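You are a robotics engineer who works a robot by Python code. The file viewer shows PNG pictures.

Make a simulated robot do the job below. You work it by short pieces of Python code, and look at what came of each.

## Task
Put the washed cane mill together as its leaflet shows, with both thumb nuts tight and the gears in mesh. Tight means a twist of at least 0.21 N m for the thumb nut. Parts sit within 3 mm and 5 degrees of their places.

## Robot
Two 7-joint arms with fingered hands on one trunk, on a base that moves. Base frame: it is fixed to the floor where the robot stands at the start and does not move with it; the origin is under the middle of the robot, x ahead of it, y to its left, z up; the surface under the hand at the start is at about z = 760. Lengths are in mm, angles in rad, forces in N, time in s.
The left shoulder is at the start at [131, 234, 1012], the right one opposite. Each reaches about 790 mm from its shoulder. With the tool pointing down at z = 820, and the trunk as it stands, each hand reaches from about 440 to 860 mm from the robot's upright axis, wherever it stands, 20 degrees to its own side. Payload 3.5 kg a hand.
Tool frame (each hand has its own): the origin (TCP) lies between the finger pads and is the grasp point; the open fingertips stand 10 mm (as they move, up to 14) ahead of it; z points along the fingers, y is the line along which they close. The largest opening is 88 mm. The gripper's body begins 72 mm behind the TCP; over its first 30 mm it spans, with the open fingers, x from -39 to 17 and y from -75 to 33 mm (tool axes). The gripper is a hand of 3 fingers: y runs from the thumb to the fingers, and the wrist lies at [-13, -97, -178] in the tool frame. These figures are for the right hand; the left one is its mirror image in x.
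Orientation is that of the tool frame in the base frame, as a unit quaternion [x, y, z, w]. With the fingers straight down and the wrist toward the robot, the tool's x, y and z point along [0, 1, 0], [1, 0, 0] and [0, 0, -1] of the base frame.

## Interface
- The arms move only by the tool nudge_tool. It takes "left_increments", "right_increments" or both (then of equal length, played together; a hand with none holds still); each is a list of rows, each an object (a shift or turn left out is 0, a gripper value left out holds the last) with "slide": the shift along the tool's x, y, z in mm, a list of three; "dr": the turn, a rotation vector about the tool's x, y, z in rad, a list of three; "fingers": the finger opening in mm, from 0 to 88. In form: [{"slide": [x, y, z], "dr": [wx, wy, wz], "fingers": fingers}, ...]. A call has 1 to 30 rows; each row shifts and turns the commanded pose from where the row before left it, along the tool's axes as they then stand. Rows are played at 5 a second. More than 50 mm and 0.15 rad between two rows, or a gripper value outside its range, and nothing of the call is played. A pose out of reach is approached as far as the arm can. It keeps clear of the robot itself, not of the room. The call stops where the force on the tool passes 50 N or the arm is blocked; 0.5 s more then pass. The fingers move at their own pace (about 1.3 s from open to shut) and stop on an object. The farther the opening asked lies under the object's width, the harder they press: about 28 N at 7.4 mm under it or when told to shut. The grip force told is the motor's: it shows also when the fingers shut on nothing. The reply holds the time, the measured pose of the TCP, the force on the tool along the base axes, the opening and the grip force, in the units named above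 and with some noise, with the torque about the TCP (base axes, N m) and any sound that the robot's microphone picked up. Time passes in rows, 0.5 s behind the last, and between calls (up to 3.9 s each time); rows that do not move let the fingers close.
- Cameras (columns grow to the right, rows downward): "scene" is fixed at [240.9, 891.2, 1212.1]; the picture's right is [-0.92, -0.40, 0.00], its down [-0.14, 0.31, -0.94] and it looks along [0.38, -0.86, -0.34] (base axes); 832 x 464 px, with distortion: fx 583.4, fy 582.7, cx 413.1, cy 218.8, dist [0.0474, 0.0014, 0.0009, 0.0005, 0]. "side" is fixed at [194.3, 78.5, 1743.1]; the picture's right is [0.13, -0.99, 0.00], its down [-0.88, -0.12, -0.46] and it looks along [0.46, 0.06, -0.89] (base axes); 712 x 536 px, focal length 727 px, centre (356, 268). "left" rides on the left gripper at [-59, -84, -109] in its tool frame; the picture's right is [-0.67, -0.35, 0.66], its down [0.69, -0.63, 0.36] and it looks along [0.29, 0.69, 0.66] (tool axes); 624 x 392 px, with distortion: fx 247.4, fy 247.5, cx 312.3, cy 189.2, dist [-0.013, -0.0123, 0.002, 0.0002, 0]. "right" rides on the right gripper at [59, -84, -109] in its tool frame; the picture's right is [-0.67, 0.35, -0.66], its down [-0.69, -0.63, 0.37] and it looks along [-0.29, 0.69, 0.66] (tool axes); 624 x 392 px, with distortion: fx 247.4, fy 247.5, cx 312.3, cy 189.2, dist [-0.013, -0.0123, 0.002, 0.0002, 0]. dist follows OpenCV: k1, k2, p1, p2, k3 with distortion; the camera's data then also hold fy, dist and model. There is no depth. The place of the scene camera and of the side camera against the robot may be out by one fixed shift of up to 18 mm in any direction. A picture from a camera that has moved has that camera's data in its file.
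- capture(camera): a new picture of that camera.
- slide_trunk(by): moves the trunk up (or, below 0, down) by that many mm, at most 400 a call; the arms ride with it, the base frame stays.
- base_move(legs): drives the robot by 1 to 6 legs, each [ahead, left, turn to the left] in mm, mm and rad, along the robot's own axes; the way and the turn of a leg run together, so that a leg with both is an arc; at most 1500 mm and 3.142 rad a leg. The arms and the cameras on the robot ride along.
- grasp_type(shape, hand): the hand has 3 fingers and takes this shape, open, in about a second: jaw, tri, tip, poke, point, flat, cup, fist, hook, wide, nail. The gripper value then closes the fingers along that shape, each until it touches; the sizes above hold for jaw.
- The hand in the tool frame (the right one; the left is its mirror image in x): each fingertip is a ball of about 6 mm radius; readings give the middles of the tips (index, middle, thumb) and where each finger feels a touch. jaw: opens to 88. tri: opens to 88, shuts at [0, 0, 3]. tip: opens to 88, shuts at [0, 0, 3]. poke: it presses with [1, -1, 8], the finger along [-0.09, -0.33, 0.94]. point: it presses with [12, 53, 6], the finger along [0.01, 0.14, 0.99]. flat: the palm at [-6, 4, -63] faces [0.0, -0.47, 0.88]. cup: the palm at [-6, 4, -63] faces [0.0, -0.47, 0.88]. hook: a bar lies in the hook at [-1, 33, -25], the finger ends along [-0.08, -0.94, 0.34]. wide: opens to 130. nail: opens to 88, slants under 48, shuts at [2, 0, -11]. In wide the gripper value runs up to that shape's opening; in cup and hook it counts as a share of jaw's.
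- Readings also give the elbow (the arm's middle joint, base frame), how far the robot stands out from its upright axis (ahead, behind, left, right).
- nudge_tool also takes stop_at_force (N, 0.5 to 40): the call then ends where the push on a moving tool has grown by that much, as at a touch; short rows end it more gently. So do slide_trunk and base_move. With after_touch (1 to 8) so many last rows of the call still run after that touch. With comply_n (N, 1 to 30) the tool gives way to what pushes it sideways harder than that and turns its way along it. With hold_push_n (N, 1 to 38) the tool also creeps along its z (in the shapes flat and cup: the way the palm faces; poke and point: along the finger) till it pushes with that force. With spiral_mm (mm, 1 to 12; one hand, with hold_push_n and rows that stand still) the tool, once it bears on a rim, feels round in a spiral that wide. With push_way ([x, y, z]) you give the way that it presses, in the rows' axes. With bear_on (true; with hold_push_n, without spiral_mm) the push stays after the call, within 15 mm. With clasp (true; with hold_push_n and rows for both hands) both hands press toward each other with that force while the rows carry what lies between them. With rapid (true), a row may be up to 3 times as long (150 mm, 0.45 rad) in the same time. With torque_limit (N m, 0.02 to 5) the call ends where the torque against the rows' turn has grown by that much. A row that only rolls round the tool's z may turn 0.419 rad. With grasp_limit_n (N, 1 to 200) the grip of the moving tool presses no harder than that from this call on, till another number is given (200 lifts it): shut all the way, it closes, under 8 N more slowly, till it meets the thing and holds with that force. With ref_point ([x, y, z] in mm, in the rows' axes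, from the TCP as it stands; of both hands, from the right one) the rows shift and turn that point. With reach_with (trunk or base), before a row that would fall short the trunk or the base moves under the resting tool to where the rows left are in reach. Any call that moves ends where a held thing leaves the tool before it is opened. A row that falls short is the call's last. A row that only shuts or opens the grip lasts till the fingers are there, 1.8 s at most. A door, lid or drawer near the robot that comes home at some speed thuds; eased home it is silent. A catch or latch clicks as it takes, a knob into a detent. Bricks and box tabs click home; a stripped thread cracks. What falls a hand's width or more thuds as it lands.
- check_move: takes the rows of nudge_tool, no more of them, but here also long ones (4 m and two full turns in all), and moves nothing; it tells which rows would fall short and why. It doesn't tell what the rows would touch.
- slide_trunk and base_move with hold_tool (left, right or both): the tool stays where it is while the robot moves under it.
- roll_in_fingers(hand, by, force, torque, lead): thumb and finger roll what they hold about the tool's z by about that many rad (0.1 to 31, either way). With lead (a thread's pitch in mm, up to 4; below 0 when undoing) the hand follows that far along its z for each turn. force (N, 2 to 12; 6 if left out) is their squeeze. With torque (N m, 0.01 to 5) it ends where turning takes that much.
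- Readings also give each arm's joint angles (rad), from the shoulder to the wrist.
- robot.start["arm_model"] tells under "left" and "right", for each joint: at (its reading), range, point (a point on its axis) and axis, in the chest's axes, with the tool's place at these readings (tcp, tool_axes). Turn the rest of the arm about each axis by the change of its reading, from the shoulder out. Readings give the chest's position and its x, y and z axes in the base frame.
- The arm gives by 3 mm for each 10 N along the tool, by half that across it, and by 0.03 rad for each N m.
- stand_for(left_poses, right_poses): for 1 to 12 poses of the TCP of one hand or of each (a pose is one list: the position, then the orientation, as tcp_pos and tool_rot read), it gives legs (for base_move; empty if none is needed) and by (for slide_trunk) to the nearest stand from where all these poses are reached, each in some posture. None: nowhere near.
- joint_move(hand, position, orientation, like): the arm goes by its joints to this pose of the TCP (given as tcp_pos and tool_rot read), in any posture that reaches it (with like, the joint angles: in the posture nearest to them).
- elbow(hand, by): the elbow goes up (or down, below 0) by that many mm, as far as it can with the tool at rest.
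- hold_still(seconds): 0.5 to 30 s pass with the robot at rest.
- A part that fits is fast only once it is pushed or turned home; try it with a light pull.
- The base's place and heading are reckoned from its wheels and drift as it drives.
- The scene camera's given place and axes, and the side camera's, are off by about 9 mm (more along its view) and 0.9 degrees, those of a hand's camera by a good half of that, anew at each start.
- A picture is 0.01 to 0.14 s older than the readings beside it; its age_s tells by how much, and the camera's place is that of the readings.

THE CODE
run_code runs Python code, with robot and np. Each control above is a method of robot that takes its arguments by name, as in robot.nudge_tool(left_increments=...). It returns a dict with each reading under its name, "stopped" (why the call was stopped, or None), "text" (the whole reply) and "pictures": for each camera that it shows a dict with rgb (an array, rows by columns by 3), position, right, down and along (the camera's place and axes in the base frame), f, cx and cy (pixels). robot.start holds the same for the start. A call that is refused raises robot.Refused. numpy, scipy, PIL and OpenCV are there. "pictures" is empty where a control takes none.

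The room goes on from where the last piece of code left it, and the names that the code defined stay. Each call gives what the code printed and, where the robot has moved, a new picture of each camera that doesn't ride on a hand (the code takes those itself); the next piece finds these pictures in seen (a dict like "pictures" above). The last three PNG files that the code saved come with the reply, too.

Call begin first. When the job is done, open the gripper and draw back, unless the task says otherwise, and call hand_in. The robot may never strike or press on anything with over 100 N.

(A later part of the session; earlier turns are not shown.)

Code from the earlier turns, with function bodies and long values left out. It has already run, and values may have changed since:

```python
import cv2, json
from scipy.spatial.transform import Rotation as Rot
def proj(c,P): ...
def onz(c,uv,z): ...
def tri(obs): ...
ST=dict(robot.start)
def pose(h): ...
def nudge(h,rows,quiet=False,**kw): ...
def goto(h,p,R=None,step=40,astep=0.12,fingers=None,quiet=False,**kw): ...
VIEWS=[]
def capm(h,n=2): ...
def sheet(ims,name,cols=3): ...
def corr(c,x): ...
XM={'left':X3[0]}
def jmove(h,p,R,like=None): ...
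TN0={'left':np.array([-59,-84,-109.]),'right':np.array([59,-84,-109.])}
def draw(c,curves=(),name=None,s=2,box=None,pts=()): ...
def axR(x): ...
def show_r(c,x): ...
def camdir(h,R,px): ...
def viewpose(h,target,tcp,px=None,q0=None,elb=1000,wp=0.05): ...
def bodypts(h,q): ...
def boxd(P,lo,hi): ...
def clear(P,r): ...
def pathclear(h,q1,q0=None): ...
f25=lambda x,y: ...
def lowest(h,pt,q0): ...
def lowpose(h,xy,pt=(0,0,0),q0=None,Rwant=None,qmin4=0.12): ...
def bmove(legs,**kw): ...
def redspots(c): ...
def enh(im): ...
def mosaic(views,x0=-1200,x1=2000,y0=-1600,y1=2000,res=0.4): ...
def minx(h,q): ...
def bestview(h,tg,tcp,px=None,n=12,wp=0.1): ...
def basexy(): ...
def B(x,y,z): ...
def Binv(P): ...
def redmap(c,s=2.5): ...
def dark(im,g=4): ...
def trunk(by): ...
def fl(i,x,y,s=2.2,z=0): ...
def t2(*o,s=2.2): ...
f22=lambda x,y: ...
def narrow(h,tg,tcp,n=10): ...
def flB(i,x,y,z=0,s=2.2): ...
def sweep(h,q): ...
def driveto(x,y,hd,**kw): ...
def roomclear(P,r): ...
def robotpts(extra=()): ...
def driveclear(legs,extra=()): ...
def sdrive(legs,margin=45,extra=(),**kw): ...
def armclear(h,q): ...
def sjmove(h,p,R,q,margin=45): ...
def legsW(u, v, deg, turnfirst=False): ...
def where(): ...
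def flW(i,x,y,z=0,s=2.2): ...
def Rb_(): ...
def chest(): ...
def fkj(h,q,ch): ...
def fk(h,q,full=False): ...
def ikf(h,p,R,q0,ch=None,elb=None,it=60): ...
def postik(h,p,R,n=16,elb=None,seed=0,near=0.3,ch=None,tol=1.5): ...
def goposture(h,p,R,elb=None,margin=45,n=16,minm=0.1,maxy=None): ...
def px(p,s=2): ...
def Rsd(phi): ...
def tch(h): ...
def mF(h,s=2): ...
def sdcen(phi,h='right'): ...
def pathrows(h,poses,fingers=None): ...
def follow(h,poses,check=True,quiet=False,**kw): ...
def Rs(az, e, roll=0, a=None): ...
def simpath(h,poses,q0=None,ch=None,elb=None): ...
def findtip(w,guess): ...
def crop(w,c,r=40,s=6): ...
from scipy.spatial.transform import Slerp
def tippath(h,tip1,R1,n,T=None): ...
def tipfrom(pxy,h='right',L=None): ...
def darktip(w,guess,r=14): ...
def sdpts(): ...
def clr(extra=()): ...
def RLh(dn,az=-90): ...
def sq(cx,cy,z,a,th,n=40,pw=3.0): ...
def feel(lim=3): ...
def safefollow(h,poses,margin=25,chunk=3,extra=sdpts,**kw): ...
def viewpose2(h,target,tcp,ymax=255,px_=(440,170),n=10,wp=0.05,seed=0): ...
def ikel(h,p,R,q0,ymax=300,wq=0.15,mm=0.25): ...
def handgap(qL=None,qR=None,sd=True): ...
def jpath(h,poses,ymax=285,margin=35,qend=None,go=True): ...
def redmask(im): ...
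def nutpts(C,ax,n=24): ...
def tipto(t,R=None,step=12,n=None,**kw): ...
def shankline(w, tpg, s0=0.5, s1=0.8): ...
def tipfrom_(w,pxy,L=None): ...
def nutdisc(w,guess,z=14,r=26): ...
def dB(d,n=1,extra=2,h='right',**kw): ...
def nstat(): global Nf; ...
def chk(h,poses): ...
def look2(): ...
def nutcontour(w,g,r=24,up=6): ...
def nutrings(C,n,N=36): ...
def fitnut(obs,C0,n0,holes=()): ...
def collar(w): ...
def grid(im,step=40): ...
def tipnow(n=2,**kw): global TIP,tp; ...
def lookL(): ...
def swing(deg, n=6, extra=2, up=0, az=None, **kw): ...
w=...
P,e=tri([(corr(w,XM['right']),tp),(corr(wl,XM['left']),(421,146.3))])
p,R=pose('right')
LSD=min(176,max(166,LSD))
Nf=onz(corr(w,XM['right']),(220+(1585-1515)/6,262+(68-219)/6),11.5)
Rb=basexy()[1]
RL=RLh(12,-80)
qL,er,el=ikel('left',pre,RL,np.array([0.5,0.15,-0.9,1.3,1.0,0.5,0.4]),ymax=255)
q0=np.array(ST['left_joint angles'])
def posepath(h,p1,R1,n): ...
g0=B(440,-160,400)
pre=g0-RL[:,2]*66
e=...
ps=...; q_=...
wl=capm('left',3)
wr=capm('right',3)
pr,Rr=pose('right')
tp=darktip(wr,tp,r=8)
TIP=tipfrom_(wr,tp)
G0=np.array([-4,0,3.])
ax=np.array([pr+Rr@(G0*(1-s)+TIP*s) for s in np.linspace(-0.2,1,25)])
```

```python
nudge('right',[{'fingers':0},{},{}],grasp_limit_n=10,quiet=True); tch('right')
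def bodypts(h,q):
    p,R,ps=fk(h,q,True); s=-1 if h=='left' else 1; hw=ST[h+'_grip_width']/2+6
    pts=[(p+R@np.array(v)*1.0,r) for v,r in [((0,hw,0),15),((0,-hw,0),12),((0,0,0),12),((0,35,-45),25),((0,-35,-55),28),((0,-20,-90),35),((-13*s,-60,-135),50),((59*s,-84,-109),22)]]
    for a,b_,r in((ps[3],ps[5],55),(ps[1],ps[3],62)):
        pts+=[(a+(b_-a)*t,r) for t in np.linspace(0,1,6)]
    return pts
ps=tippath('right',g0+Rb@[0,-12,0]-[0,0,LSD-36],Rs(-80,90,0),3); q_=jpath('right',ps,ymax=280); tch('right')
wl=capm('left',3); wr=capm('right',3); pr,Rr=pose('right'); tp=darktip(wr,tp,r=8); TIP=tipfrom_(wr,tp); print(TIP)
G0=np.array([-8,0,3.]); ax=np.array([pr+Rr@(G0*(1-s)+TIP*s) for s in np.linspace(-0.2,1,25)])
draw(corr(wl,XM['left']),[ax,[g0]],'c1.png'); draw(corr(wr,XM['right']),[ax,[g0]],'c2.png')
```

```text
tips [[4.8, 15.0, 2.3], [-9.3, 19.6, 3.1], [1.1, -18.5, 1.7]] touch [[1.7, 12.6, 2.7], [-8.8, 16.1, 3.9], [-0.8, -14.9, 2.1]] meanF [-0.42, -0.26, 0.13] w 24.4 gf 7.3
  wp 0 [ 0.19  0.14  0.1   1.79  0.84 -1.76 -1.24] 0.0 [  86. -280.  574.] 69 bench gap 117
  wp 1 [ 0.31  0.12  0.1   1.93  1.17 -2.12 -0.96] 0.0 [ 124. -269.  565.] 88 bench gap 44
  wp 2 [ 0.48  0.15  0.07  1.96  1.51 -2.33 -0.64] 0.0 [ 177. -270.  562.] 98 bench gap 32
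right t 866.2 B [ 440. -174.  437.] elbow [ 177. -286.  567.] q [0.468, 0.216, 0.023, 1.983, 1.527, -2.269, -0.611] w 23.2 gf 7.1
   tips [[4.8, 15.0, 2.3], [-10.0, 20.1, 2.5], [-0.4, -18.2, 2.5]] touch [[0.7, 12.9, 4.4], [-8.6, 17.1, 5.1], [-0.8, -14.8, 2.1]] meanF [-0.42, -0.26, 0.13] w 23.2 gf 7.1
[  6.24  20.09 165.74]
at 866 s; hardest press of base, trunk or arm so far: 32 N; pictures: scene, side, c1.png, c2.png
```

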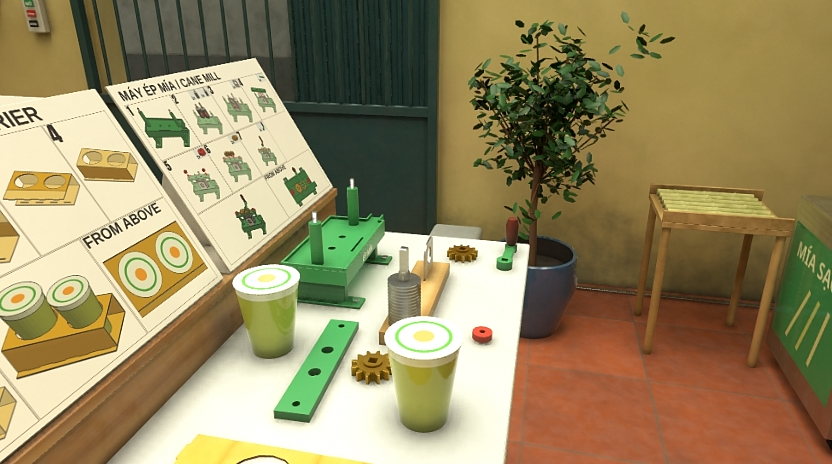

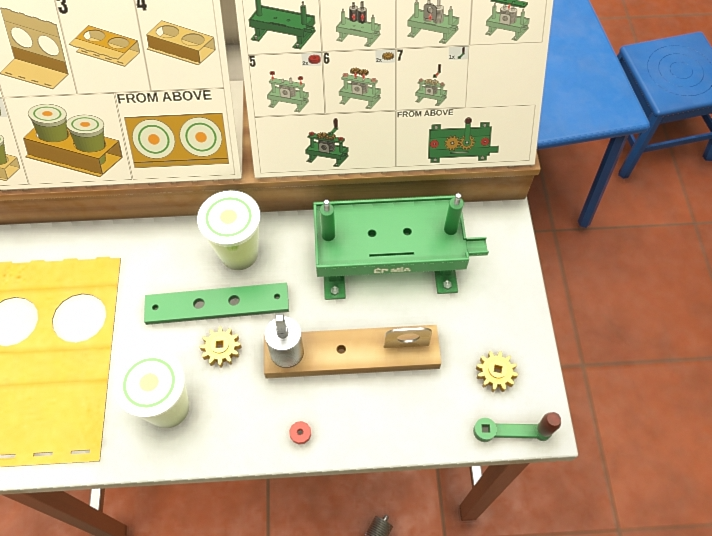

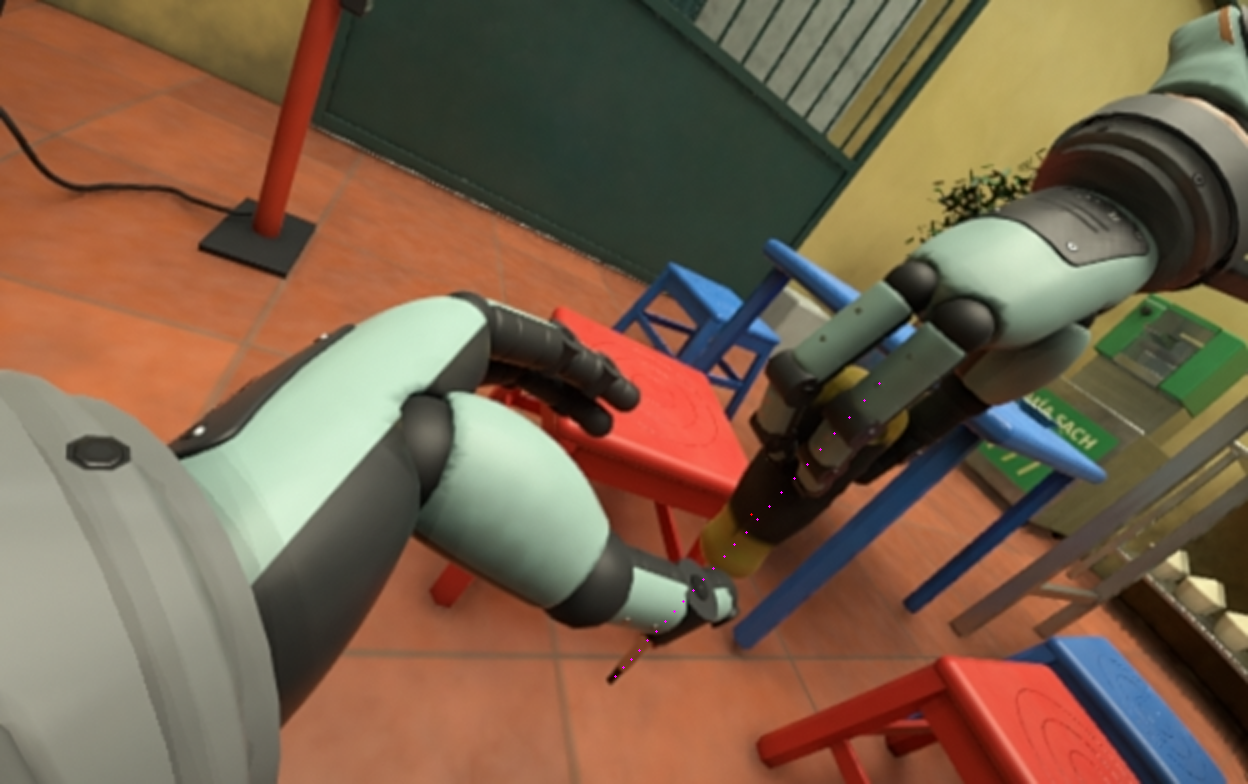

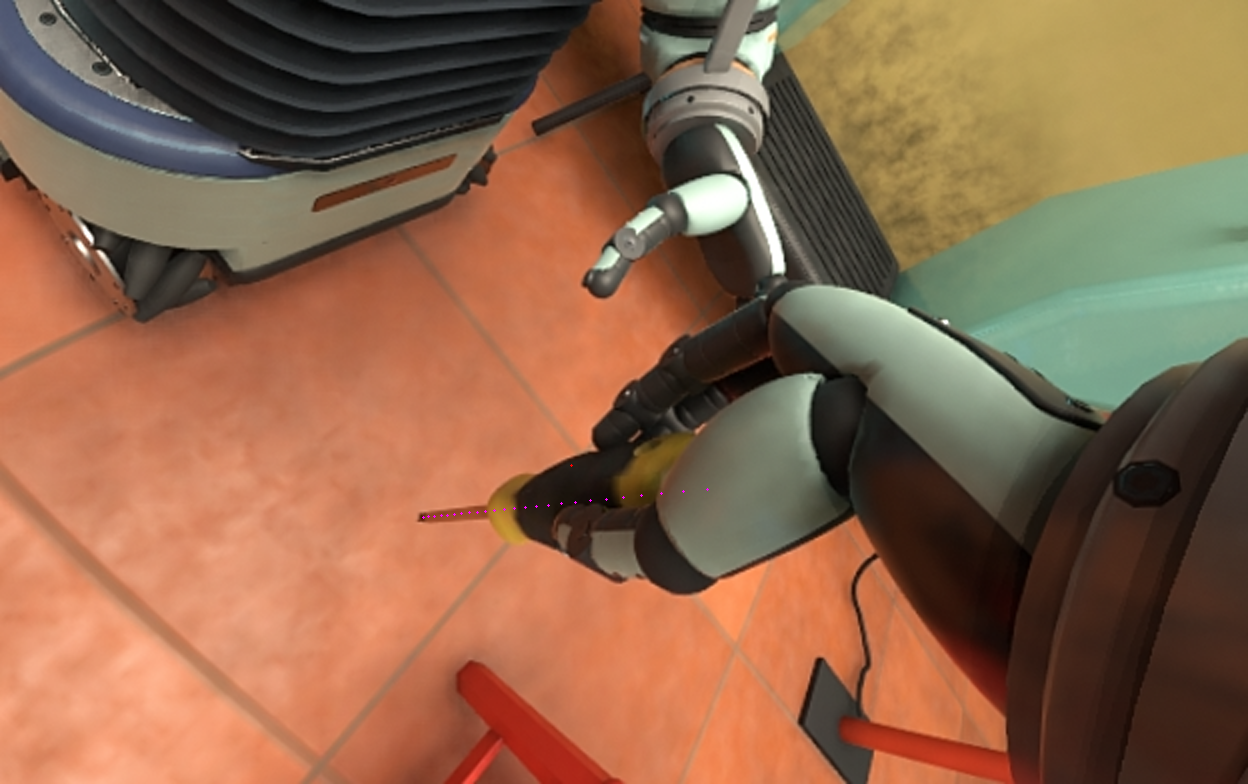

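```python
s_=(35-3)/(TIP[2]-3); g=pr+Rr@(G0*(1-s_)+TIP*s_); gl=g-RL[:,2]*0.5
follow('left',[(gl-RL[:,2]*30,RL)],quiet=True); r=goto('left',gl,RL,step=8,stop_at_force=2); pl,Rl=pose('left'); print('axis in left tool',Rl.T@(g-pl),Binv(ST['left_elbow']))
wl=capm('left',3); wr=capm('right',2); pr,Rr=pose('right'); ax=np.array([pr+Rr@(G0*(1-s)+TIP*s) for s in np.linspace(-0.2,1,25)]); lt=[pl+Rl@np.array(t_) for t_ in ST['left_fingertips']]
sheet([draw(corr(wl,XM['left']),[ax,[g]],s=3,box=(220,100,520,380)),draw(corr(wr,XM['right']),[ax,[g],lt],s=3,box=(120,100,420,380))],'c1.png',2); tch('right')
```

```text
left t=869.5 p [2198.2  413.6  401.2] yaw/pitch/roll [-69.35   0.14 -78.09] F [ 0.3 -0.1  0.2] T [-0.04  0.01 -0.02] w 60.6 gf 0.1  
axis in left tool [-0.36  0.71 -1.61] [240.99 219.16 566.7 ]
   tips [[4.8, 15.0, 2.3], [-10.0, 20.1, 2.5], [-0.8, -18.9, 2.9]] touch [[0.5, 13.2, 4.1], [-9.4, 16.8, 4.1], [-2.2, -14.7, 1.9]] meanF [-0.42, -0.26, 0.13] w 24.2 gf 6.1
at 870 s; hardest press of base, trunk or arm so far: 32 N; pictures: scene, side, c1.png
```

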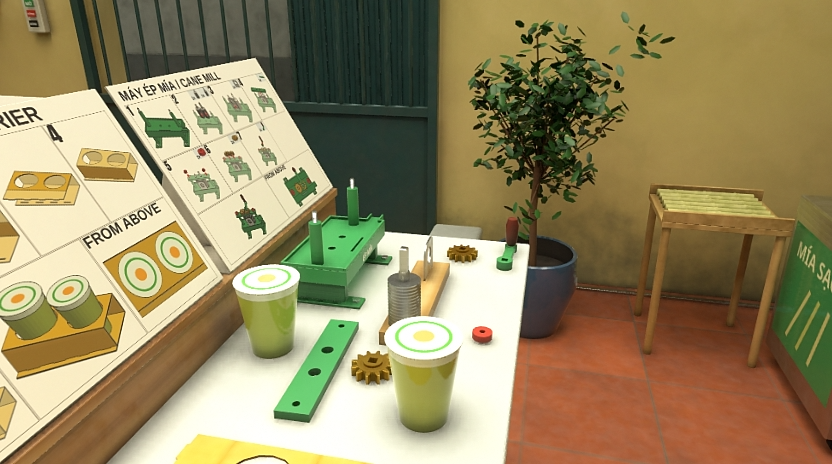

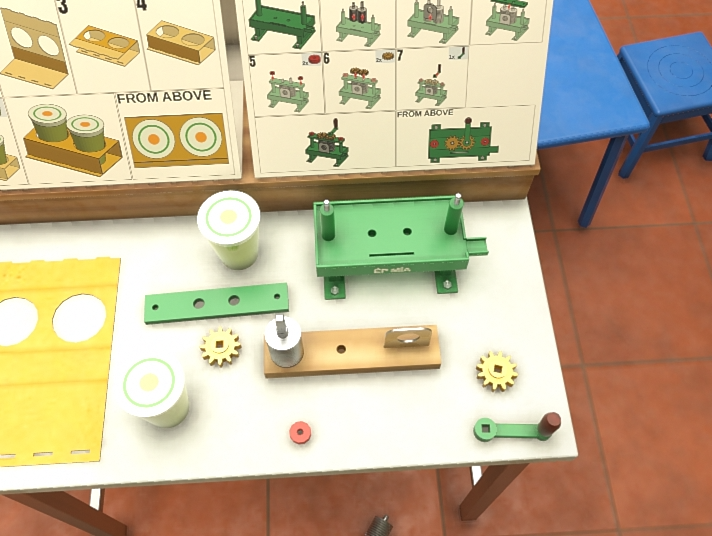

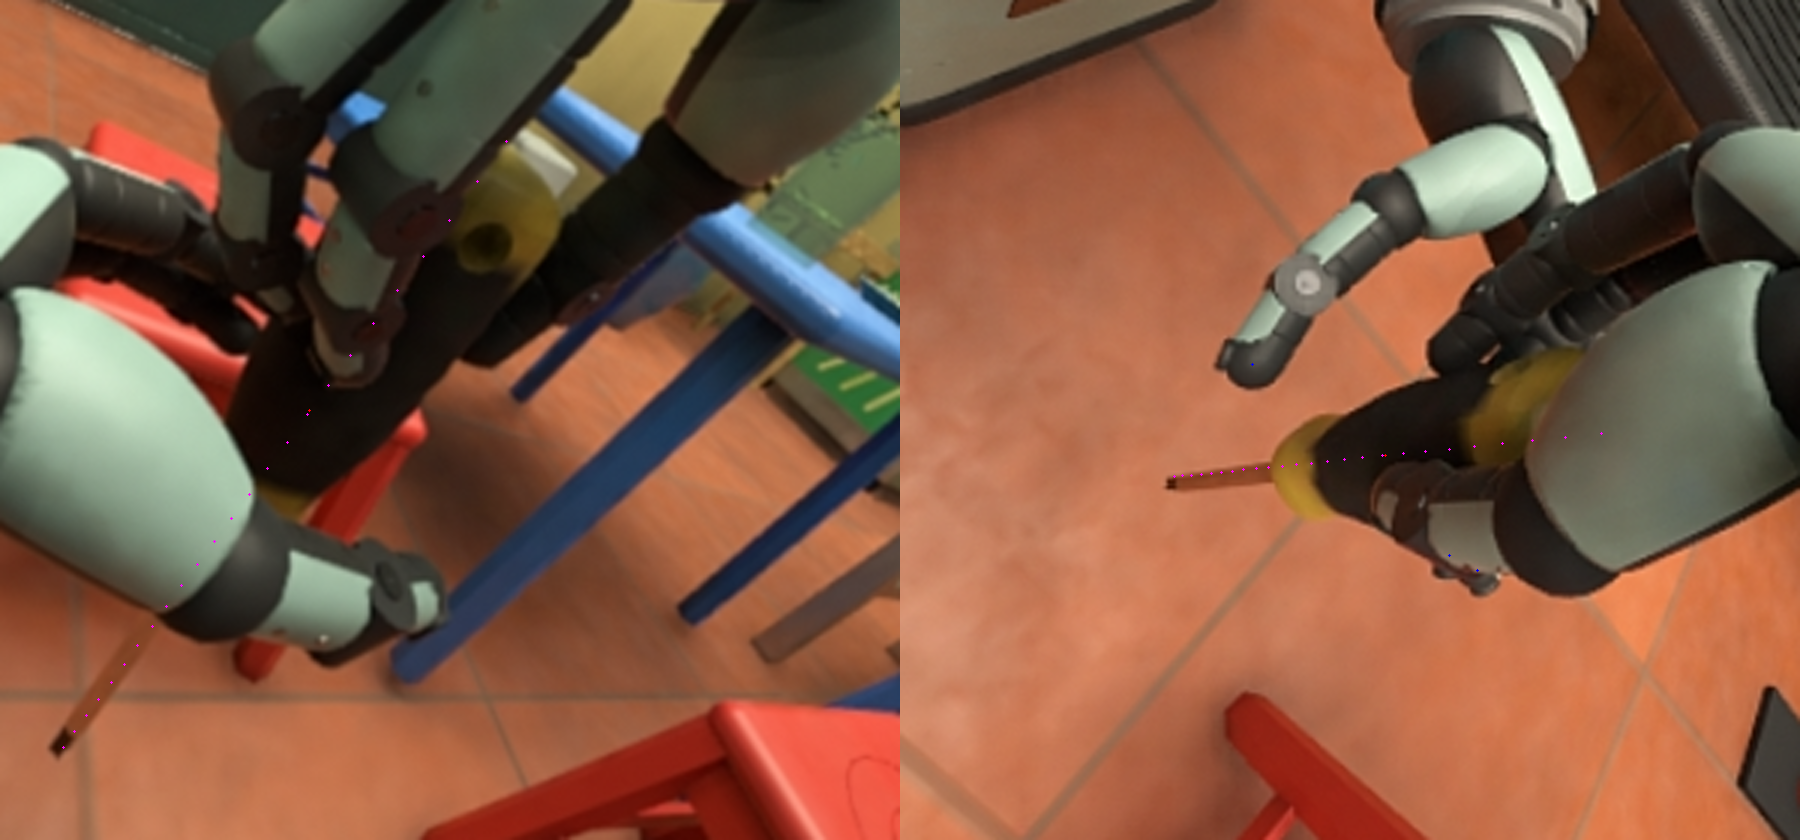

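```python
nudge('left',[{'slide':[0,0.5,-2.5]},{'fingers':40},{},{}],quiet=True)
nudge('left',[{'fingers':0},{},{},{}],grasp_limit_n=5,quiet=True); tch('left'); tch('right')
nudge('left',[{'fingers':0},{},{},{},{}],grasp_limit_n=11,quiet=True); tch('left'); tch('right')
```

```text
tips [[-4.7, 18.6, 3.4], [9.0, 16.3, 2.8], [-0.4, -18.1, 1.4]] touch [[-6.0, 14.1, 3.2], [8.0, 12.2, 1.7], [-0.9, -13.4, 4.0]] meanF [0.02, -0.56, 0.05] w 23.1 gf 5.4
   tips [[4.8, 15.0, 2.3], [-10.0, 20.1, 2.5], [1.0, -18.9, 2.2]] touch [[1.4, 13.2, 4.5], [-8.8, 16.1, 4.4], [-0.7, -14.7, 1.7]] meanF [-0.05, 0.44, -0.25] w 23.9 gf 7.0
   tips [[-6.2, 17.7, 2.9], [9.0, 16.3, 2.8], [-0.4, -18.1, 1.4]] touch [[-4.3, 13.8, 2.8], [8.1, 12.9, 2.7], [0.2, -14.3, 3.5]] meanF [0.17, -0.66, 0.03] w 22.1 gf 10.5
   tips [[4.8, 15.0, 2.3], [-10.0, 20.1, 2.5], [1.0, -18.9, 2.2]] touch [[1.1, 12.9, 3.9], [-9.2, 16.2, 4.2], [-0.6, -14.7, 1.5]] meanF [-0.1, 1.1, 0.07] w 23.9 gf 6.9
at 874 s; hardest press of base, trunk or arm so far: 32 N; pictures: scene, side
```

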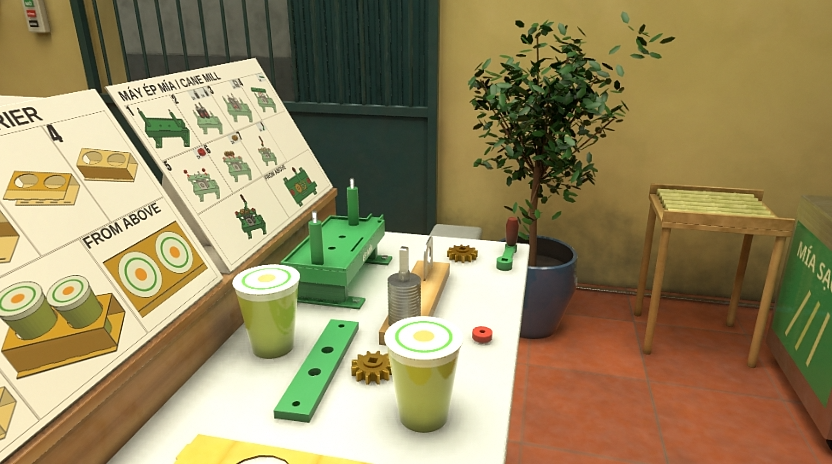

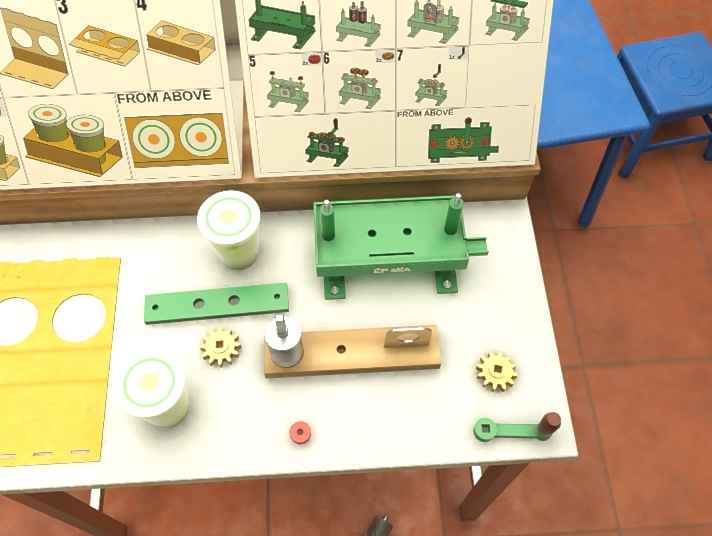

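```python
nudge('right',[{'fingers':32},{},{},{'fingers':46},{}],quiet=True); tch('left')
wr=capm('right',3); tp=darktip(wr,tp,r=8); TIP=tipfrom_(wr,tp); print(TIP)
pr,Rr=pose('right'); pl,Rl=pose('left'); gL=pl+Rl@np.array([2,0,2.]); tW=pr+Rr@TIP; aW=(tW-gL)/np.linalg.norm(tW-gL); print('axis in right tool',Rr.T@aW,Rr.T@(gL-pr))
aW=Rr@(TIP-G0)/np.linalg.norm(TIP-G0); ades=np.array([0,-0.07,1]); ades/=np.linalg.norm(ades)
Q=Rot.align_vectors([aW],[Rr@ades])[0].as_matrix(); Rn=Q@Rr; gW=pr+Rr@G0-aW*10; pn=gW-Rn@np.array([-0.5,0,3])
follow('right',posepath('right',pn,Rn,4),stop_at_force=3); nudge('right',[{},{}],quiet=True)
feel(4); print(Binv(ST['right_elbow']))
```

```text
tips [[-6.2, 17.7, 2.9], [9.2, 14.7, 2.6], [-0.9, -18.1, 2.1]] touch [[-4.8, 13.3, 3.4], [8.0, 11.4, 2.4], [-1.4, -13.8, 3.1]] meanF [0.21, -0.3, -0.07] w 22.2 gf 11.6
[ 16.09  22.51 164.68]
axis in right tool [0.16 0.14 0.98] [-4.73  4.68 36.04]
right t=877.4 p [2202.   411.4  447.1] yaw/pitch/roll [19.88 -4.01  5.47] F [-0.2  0.2  0.2] T [0.01 0.   0.03] w 44.0 gf 0.2  
   tips [[6.4, 18.8, 2.6], [-9.5, 17.8, 4.3], [-0.2, -21.5, 3.4]] touch [[5.6, 16.3, 5.9], [-8.0, 14.7, 6.5], [-0.6, -16.3, 2.8]] meanF [-0.13, 0.28, 0.6] w 25.5 gf 4.2
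   circle [-0.3 -0.8 20.7] leftF [-0.27, -0.19, -0.21]
[ 212.52 -317.59  572.6 ]
at 880 s; hardest press of base, trunk or arm so far: 32 N; pictures: scene, side
```

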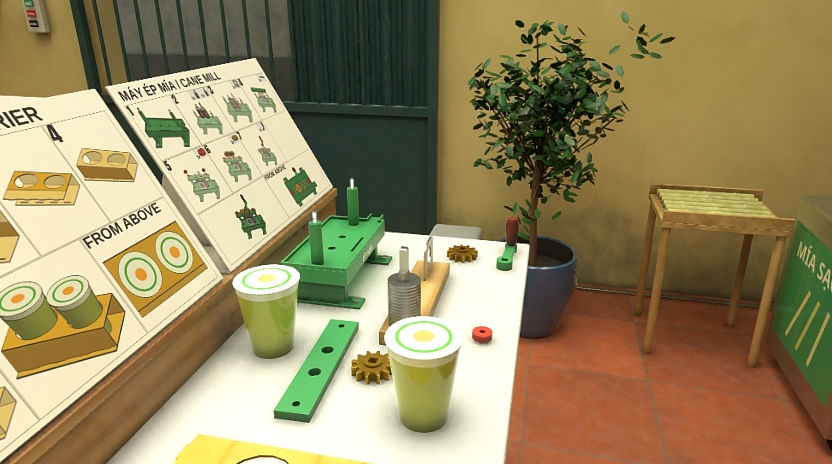

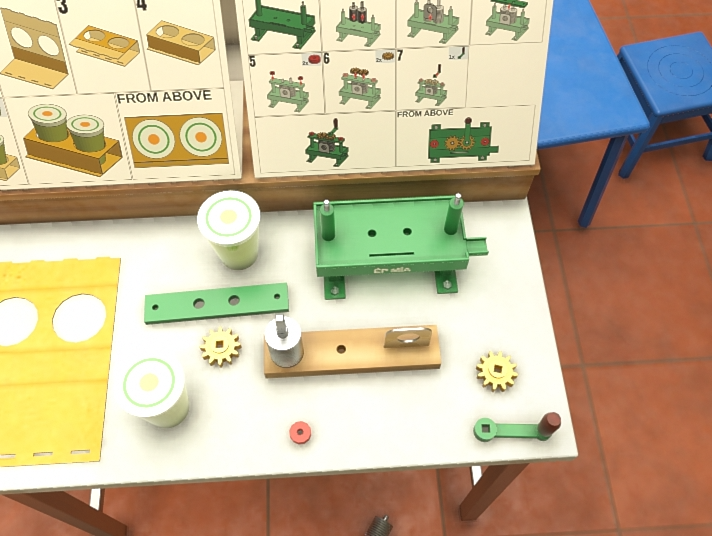

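```python
nudge('right',[{'fingers':33},{}],quiet=True)
nudge('right',[{'fingers':21},{},{},{},{},{}],grasp_limit_n=14,quiet=True); tch('right'); print(sdcen(0),ST['left_mean force'])
wr=capm('right',3)
sheet([grid(cv2.resize(enh(v['rgb'][185:315,175:365]),None,fx=5,fy=5,interpolation=cv2.INTER_CUBIC),50) for v in(VIEWS[184],wr)],'c1.png',2)
```

```text
tips [[5.9, 18.9, 3.0], [-9.1, 18.4, 3.1], [1.1, -18.9, 3.6]] touch [[6.4, 16.7, 2.9], [-7.4, 14.6, 6.9], [-0.1, -13.9, 2.3]] meanF [0.01, -0.07, 0.26] w 24.2 gf 9.2
[-1.   0.6 19.6] [0.26, -0.03, 0.25]
at 883 s; hardest press of base, trunk or arm so far: 32 N; pictures: scene, side, c1.png
```

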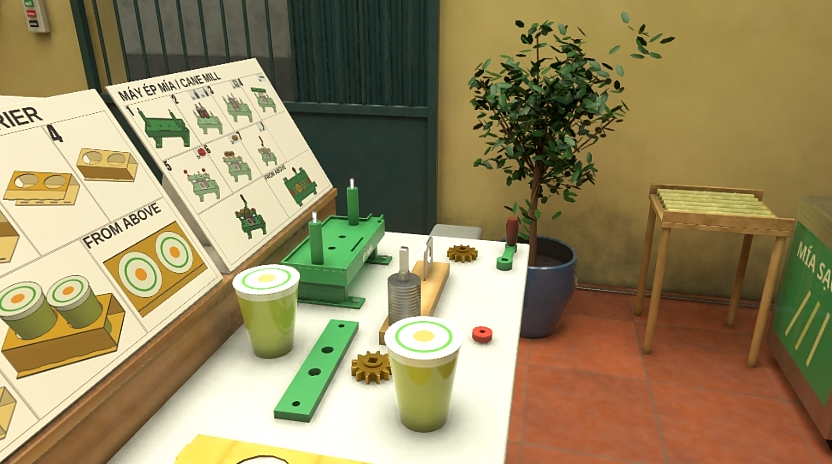

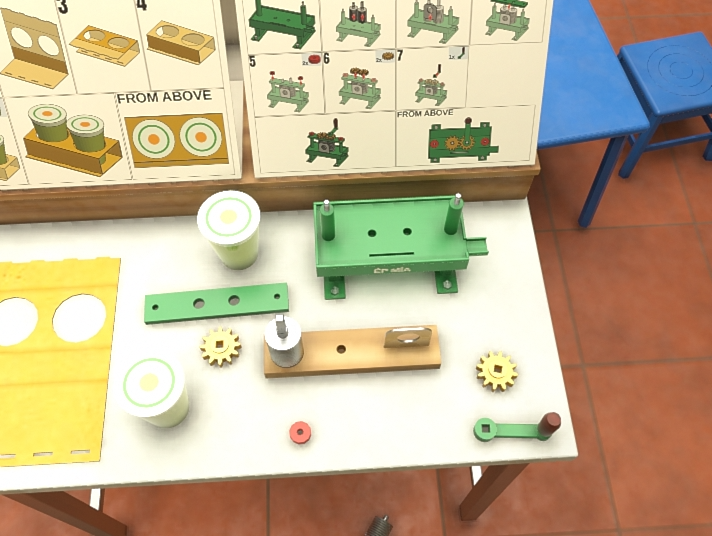

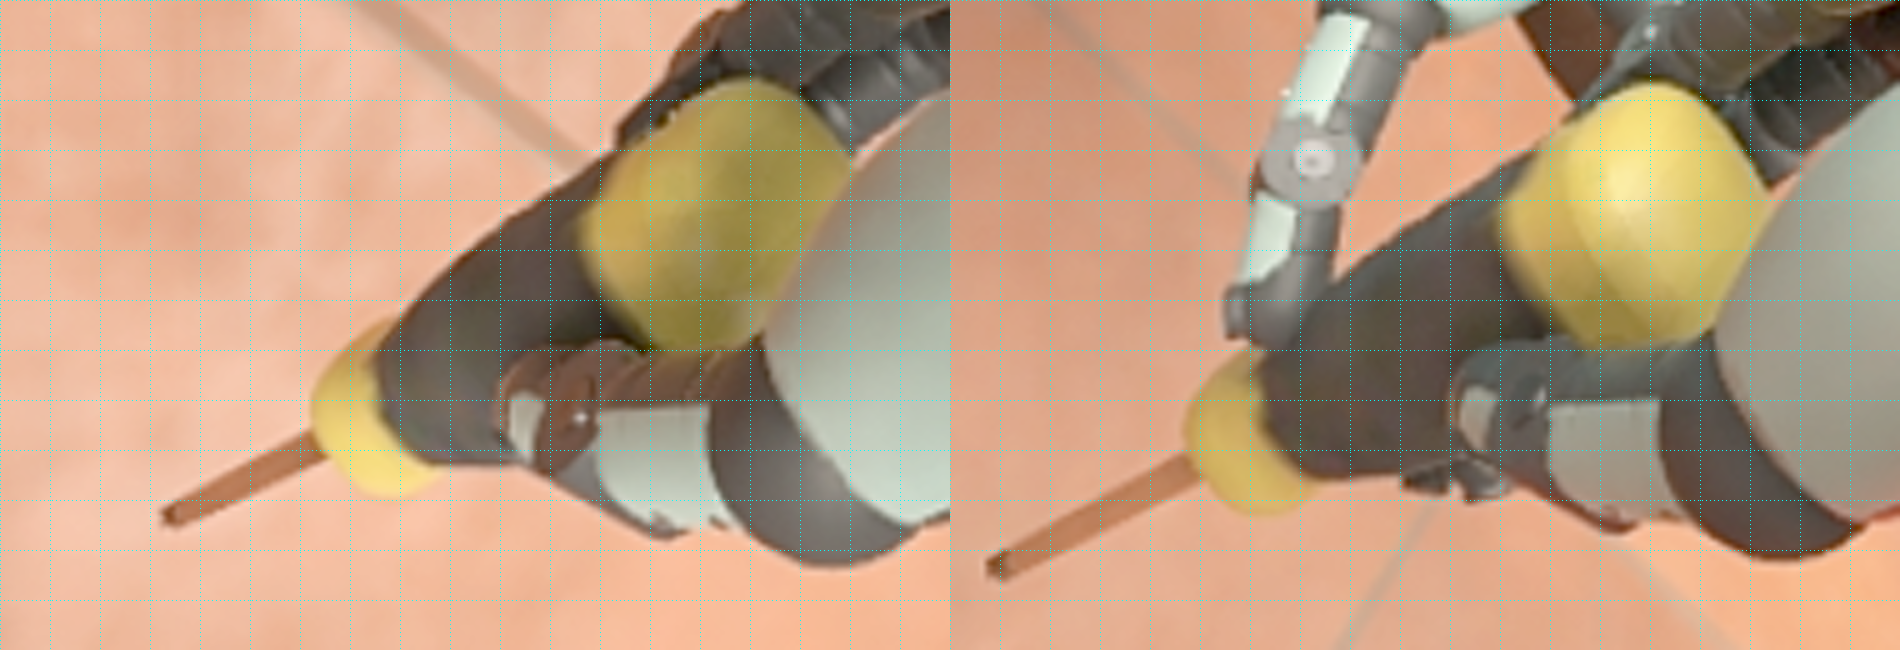

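```python
nudge('right',[{'fingers':38},{},{'slide':[0,-0.5,5],'dr':[0.05,0,0]},{},{}],quiet=True)
nudge('right',[{'fingers':19},{},{},{},{},{},{}],grasp_limit_n=12,quiet=True); tch('right'); print(sdcen(0),ST['left_mean force'])
wr=capm('right',3); print(darktip(wr,(188,295),r=12))
ok=ST['right_finger_force']>9 and abs(ST['right_fingertips'][0][1]-ST['right_fingertips'][1][1])<1.8
print(ok)
if ok:
    nudge('left',[{'fingers':30},{},{}],quiet=True); tch('right')
    nudge('left',[{'fingers':60},{},{},{'slide':[0,0,-15]},{'slide':[0,0,-20]}],quiet=True); print(Binv(ST['left_elbow']),ST['stands out']); tch('right')
wr=capm('right',3)
sheet([grid(cv2.resize(enh(v['rgb'][185:315,175:365]),None,fx=5,fy=5,interpolation=cv2.INTER_CUBIC),50) for v in(VIEWS[184],wr)],'c1.png',2)
```

```text
tips [[4.3, 19.3, 3.7], [-9.3, 18.7, 2.8], [-0.2, -20.2, 1.8]] touch [[4.6, 16.9, 3.6], [-8.0, 14.9, 2.9], [-1.2, -15.5, 3.1]] meanF [-0.44, 0.08, 0.25] w 26.6 gf 7.8
[-1.7 -0.  20.2] [0.33, -0.06, -0.04]
[194.29 287.11]
False
at 887 s; hardest press of base, trunk or arm so far: 32 N; pictures: scene, side, c1.png
```

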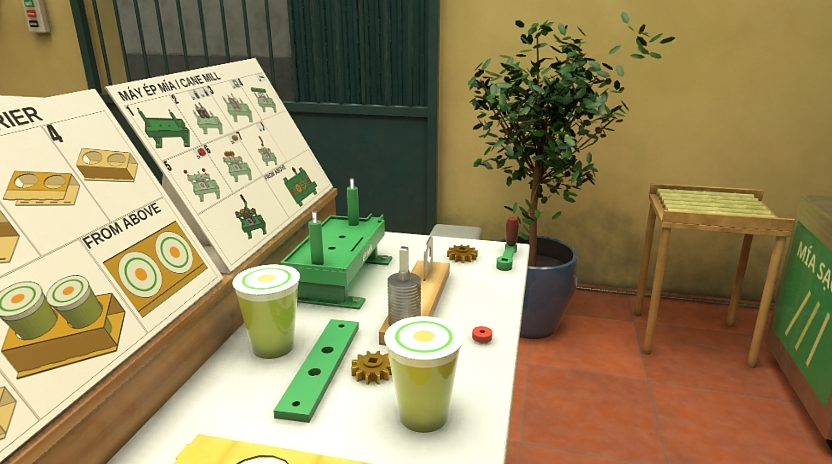

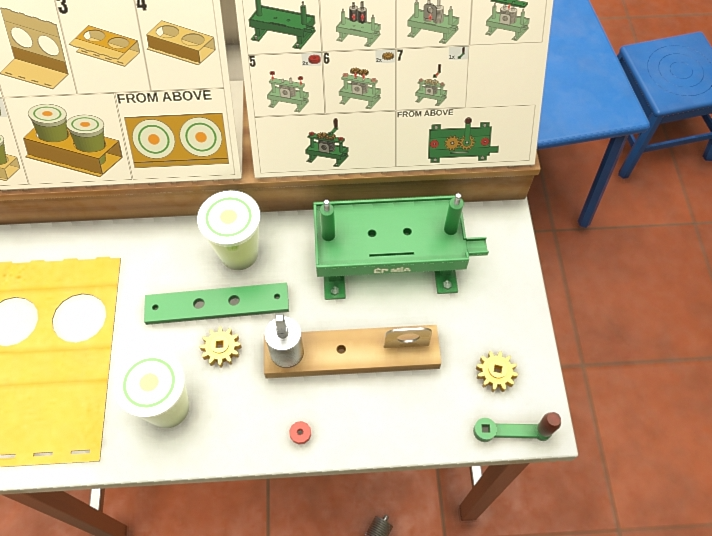

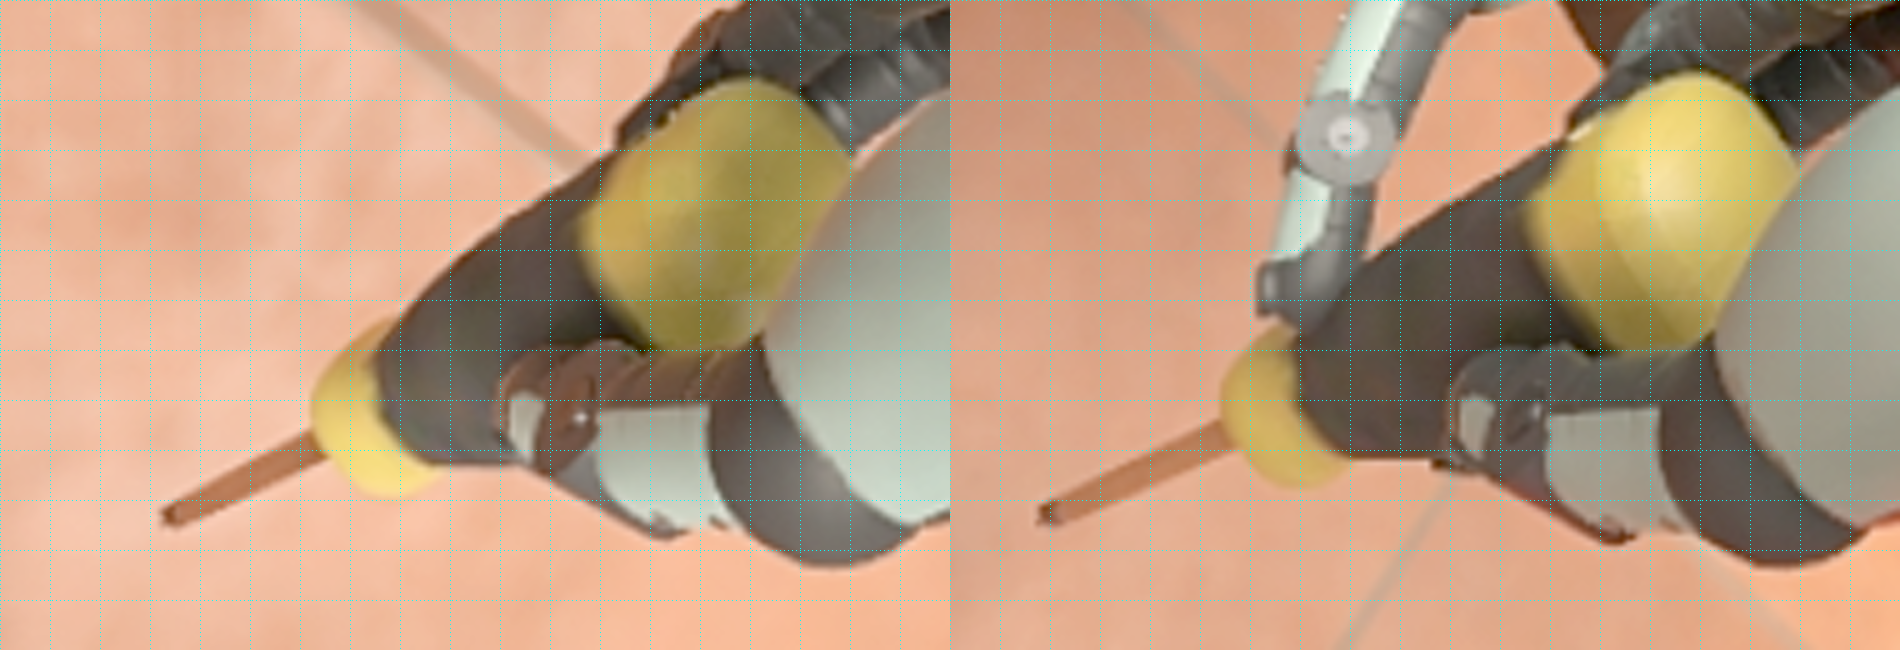

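```python
nudge('right',[{},{},{},{},{}],grasp_limit_n=15,quiet=True); tch('right')
if ST['right_finger_force']<10:
    nudge('right',[{'fingers':0},{},{},{},{}],grasp_limit_n=14,quiet=True); tch('right')
print(sdcen(0),ST['left_mean force'])
```

```text
tips [[4.2, 19.8, 2.5], [-9.3, 18.7, 2.8], [-0.2, -20.2, 1.8]] touch [[3.7, 17.1, 2.8], [-8.0, 14.5, 2.2], [-0.8, -15.8, 2.7]] meanF [-0.31, -0.32, 0.05] w 27.2 gf 10.0
[-1.   0.1 20.3] [0.18, 0.26, 0.2]
at 888 s; hardest press of base, trunk or arm so far: 32 N; pictures: scene, side
```

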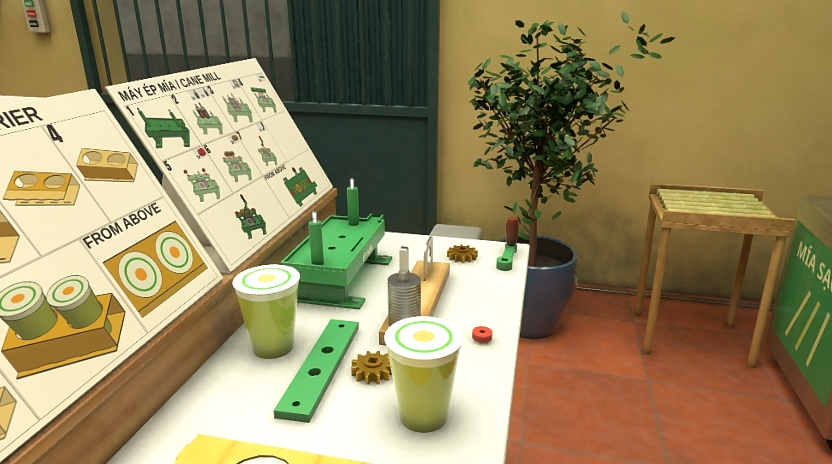

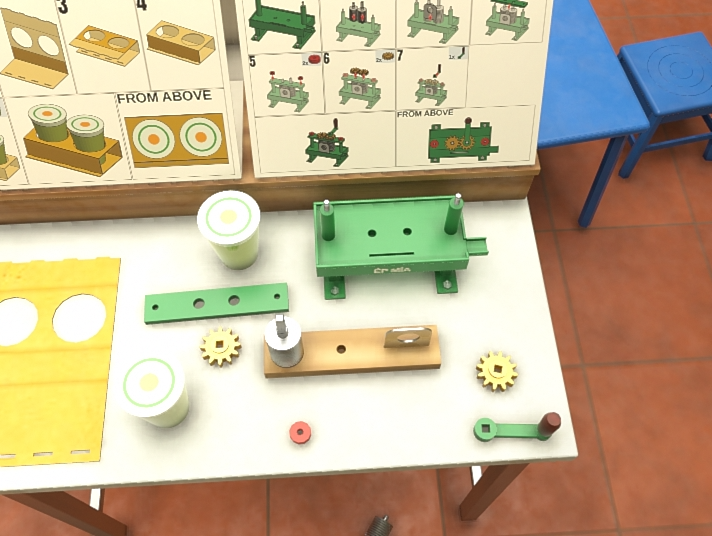

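```python
nudge('right',[{},{},{},{}],grasp_limit_n=18,quiet=True); tch('right')
nudge('left',[{'fingers':30},{},{}],quiet=True); tch('right')
nudge('left',[{'fingers':60},{},{},{'slide':[0,0,-15]},{'slide':[0,0,-20]}],quiet=True); print(Binv(ST['left_elbow']),ST['stands out']); tch('right')
wr=capm('right',3); wl=capm('left',3); LSD=176.; tp=darktip(wr,(196,287),r=12); TIP=tipfrom_(wr,tp); pr,Rr=pose('right'); print(tp,TIP)
u=proj(corr(wl,XM['left']),pr+Rr@TIP)[0]; ul=darktip(wl,u,r=8); P,e=tri([(corr(wr,XM['right']),tp),(corr(wl,XM['left']),ul)]); print(u,ul,Rr.T@(P-pr),e)
ps=tippath('right',B(420,-260,220),Rs(-80,85,0),1); q_=jpath('right',ps,ymax=280,go=False)
```

```text
tips [[4.2, 19.8, 2.5], [-8.1, 18.3, 2.7], [0.1, -19.8, 2.2]] touch [[4.3, 16.3, 3.5], [-8.1, 15.0, 3.0], [-1.6, -16.9, 2.7]] meanF [-0.66, -0.06, 0.16] w 26.5 gf 12.5
   tips [[4.2, 19.8, 2.5], [-9.2, 20.1, 2.5], [0.1, -19.8, 2.2]] touch [[3.6, 15.5, 2.9], [-8.0, 15.3, 2.9], [-1.3, -15.5, 3.3]] meanF [-0.41, 0.31, -0.11] w 26.5 gf 13.1
[228.08 263.93 570.2 ] [553.0, 251.0, 328.0, 373.0]
   tips [[4.2, 19.8, 2.5], [-9.2, 20.1, 2.5], [0.1, -19.8, 2.2]] touch [[3.9, 16.0, 2.4], [-7.9, 14.9, 3.8], [-0.4, -16.6, 3.3]] meanF [-0.41, 0.31, -0.11] w 26.5 gf 11.8
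[200.02 286.04] [ -5.86  -6.81 175.8 ]
[271.14 353.48] [273.46 353.19] [ -4.99  -7.59 173.32] [0.3, 0.3]
  wp 0 [ 0.45  0.15  0.32  1.79  1.67 -2.45 -0.8 ] 0.0 [ 168. -280.  563.] 72 bench gap 32
at 893 s; hardest press of base, trunk or arm so far: 32 N; pictures: scene, side
```

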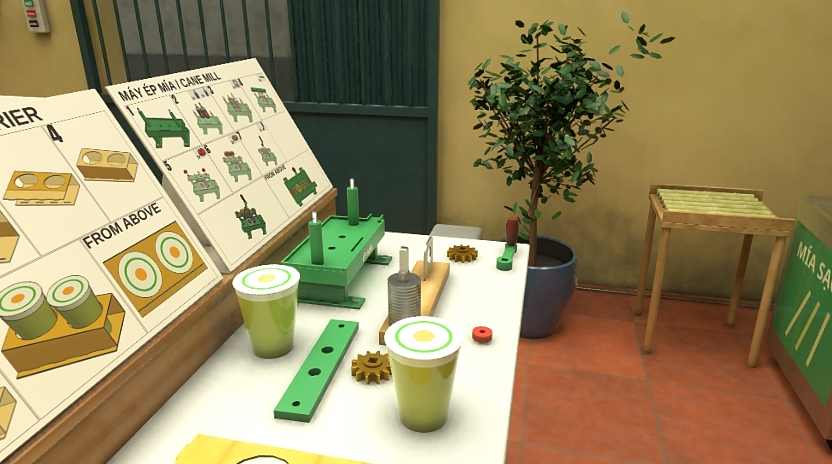

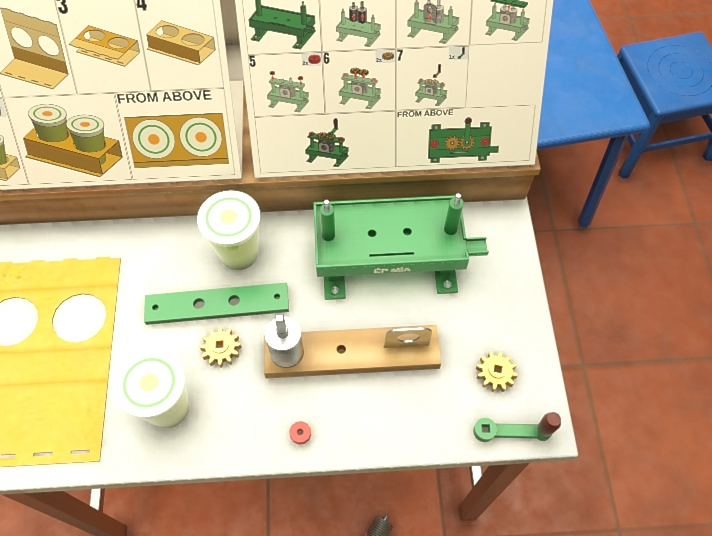

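```python
q_=jpath('right',tippath('right',B(330,-420,90),Rs(-80,62,0),3),ymax=280,qend=[0.2,0.12,0.14,1.5,0.6,-1.35,-1.45]); tch('right')
best=None
for tcp in((560,-140,330),(600,-100,380),(520,-180,330)):
    pv,Rv,qv,pss=viewpose2('left',B(280,-460,30),B(*tcp),ymax=235,n=6,px_=(470,200)); cam=Binv(pv+Rv@TN0['left']); d=np.array([290,-480,10])-cam
    print(tcp,qv,Binv(pv).round(0),'cam',cam.round(0),np.linalg.norm(d).round(),np.degrees(np.arccos(d@np.array([.14,-.81,-.57])/np.linalg.norm(d))).round(),Binv(pss[3]).round(0),armclear('left',qv),round(handgap(qv)))
    if best is None: best=(pv,Rv,qv)
```

```text
wp 0 [ 0.4   0.16  0.18  1.82  1.49 -2.3  -0.8 ] 0.0 [ 154. -280.  564.] 72 bench gap 4
REJECT
   tips [[4.2, 19.8, 2.5], [-9.2, 20.1, 2.5], [0.1, -19.8, 2.2]] touch [[3.9, 16.0, 2.4], [-7.9, 14.9, 3.8], [-0.4, -16.6, 3.3]] meanF [-0.41, 0.31, -0.11] w 26.5 gf 11.8
(560, -140, 330) [ 1.38 -0.03 -0.92  0.32  1.97 -0.92 -0.29] [ 531. -127.  352.] cam [509. -66. 487.] 669.0 30.0 [386. 135. 669.] (np.float64(37.154637770940326), 'scooter') 48
(600, -100, 380) [ 1.47  0.06 -0.86  0.33  2.03 -1.12 -0.21] [576. -91. 396.] cam [560. -30. 532.] 740.0 33.0 [413. 152. 691.] (np.float64(37.154637770940326), 'scooter') 115
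(520, -180, 330) [ 1.39 -0.11 -1.09  0.33  1.99 -0.77 -0.33] [ 502. -170.  344.] cam [ 472. -109.  478.] 624.0 30.0 [372. 112. 668.] (np.float64(37.154637770940326), 'scooter') -6
at 893 s; hardest press of base, trunk or arm so far: 32 N; pictures: none, as the robot has not moved
```

```python
pr,Rr=pose('right'); q_=jpath('right',[(pr+Rb@[-15,-75,0],Rr)],ymax=280)
if q_: q_=jpath('right',tippath('right',B(330,-420,90),Rs(-80,62,0),3),ymax=280,qend=[0.2,0.12,0.14,1.5,0.6,-1.35,-1.45]); tch('right')
pv,Rv,qv,pss=viewpose2('left',B(280,-460,30),B(530,-90,340),ymax=235,n=4,px_=(470,200))
if q_:
    try: jpath('left',posepath('left',pv,Rv,3),ymax=262,margin=20,qend=qv)
    except robot.Refused as e: print(e)
wr=capm('right',3); wl=capm('left',3); tp=darktip(wr,tp,r=10); TIP=tipfrom_(wr,tp); print(TIP); Nf,rr=nutdisc(wr,Nf,z=11.5); print(Binv(Nf),rr)
sheet([wr['rgb'],wl['rgb']],'c1.png',2)
```

```text
wp 0 [ 0.52  0.25  0.31  1.8   2.05 -2.69 -0.42] 0.0 [ 196. -305.  569.] 72 bench gap 64
right t 893.8 B [ 433. -246.  440.] elbow [ 192. -327.  576.] q [0.492, 0.333, 0.244, 1.819, 2.009, -2.524, -0.497] w 25.3 gf 18.1
  wp 0 [ 0.39  0.14  0.36  1.8   1.58 -2.45 -0.86] 0.0 [ 151. -280.  564.] 54 bench gap 55
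  wp 1 [ 0.26  0.13  0.31  1.72  1.16 -2.02 -1.26] 0.0 [ 109. -280.  569.] 89 bench gap 106
  wp 2 [ 0.19  0.12  0.27  1.53  0.83 -1.57 -1.55] 0.0 [  86. -280.  574.] 88 bench gap 139
right t 897.6 B [ 316. -339.  247.] elbow [  83. -298.  582.] q [0.168, 0.187, 0.202, 1.543, 0.883, -1.548, -1.496] w 25.3 gf 12.5
   tips [[5.1, 19.1, 3.1], [-10.4, 18.2, 2.5], [0.9, -19.5, 2.5]] touch [[4.0, 17.4, 3.9], [-8.8, 14.9, 3.3], [0.2, -15.4, 3.0]] meanF [-0.41, 0.31, -0.11] w 25.3 gf 12.5
  wp 0 [ 0.7   0.22 -0.81  1.28  1.41 -0.14  0.19] 0.0 [237. 262. 571.] 36 scooter gap 177
  wp 1 [ 0.97  0.27 -0.87  1.07  1.6  -0.55  0.25] 0.0 [317. 255. 599.] 36 scooter gap 217
  wp 2 [ 1.31  0.07 -0.89  0.43  1.94 -0.97 -0.05] 0.0 [383. 168. 655.] 43 scooter gap 255
left t 902.5 B [527. -89. 342.] elbow [377. 187. 642.] q [1.258, 0.113, -0.843, 0.574, 1.801, -0.984, 0.073] w 60.5 gf 0.0
[ -2.29  -4.74 175.93]
[ 289.76 -491.75   11.5 ] 14.2
at 903 s; hardest press of base, trunk or arm so far: 32 N; pictures: scene, side, c1.png
```

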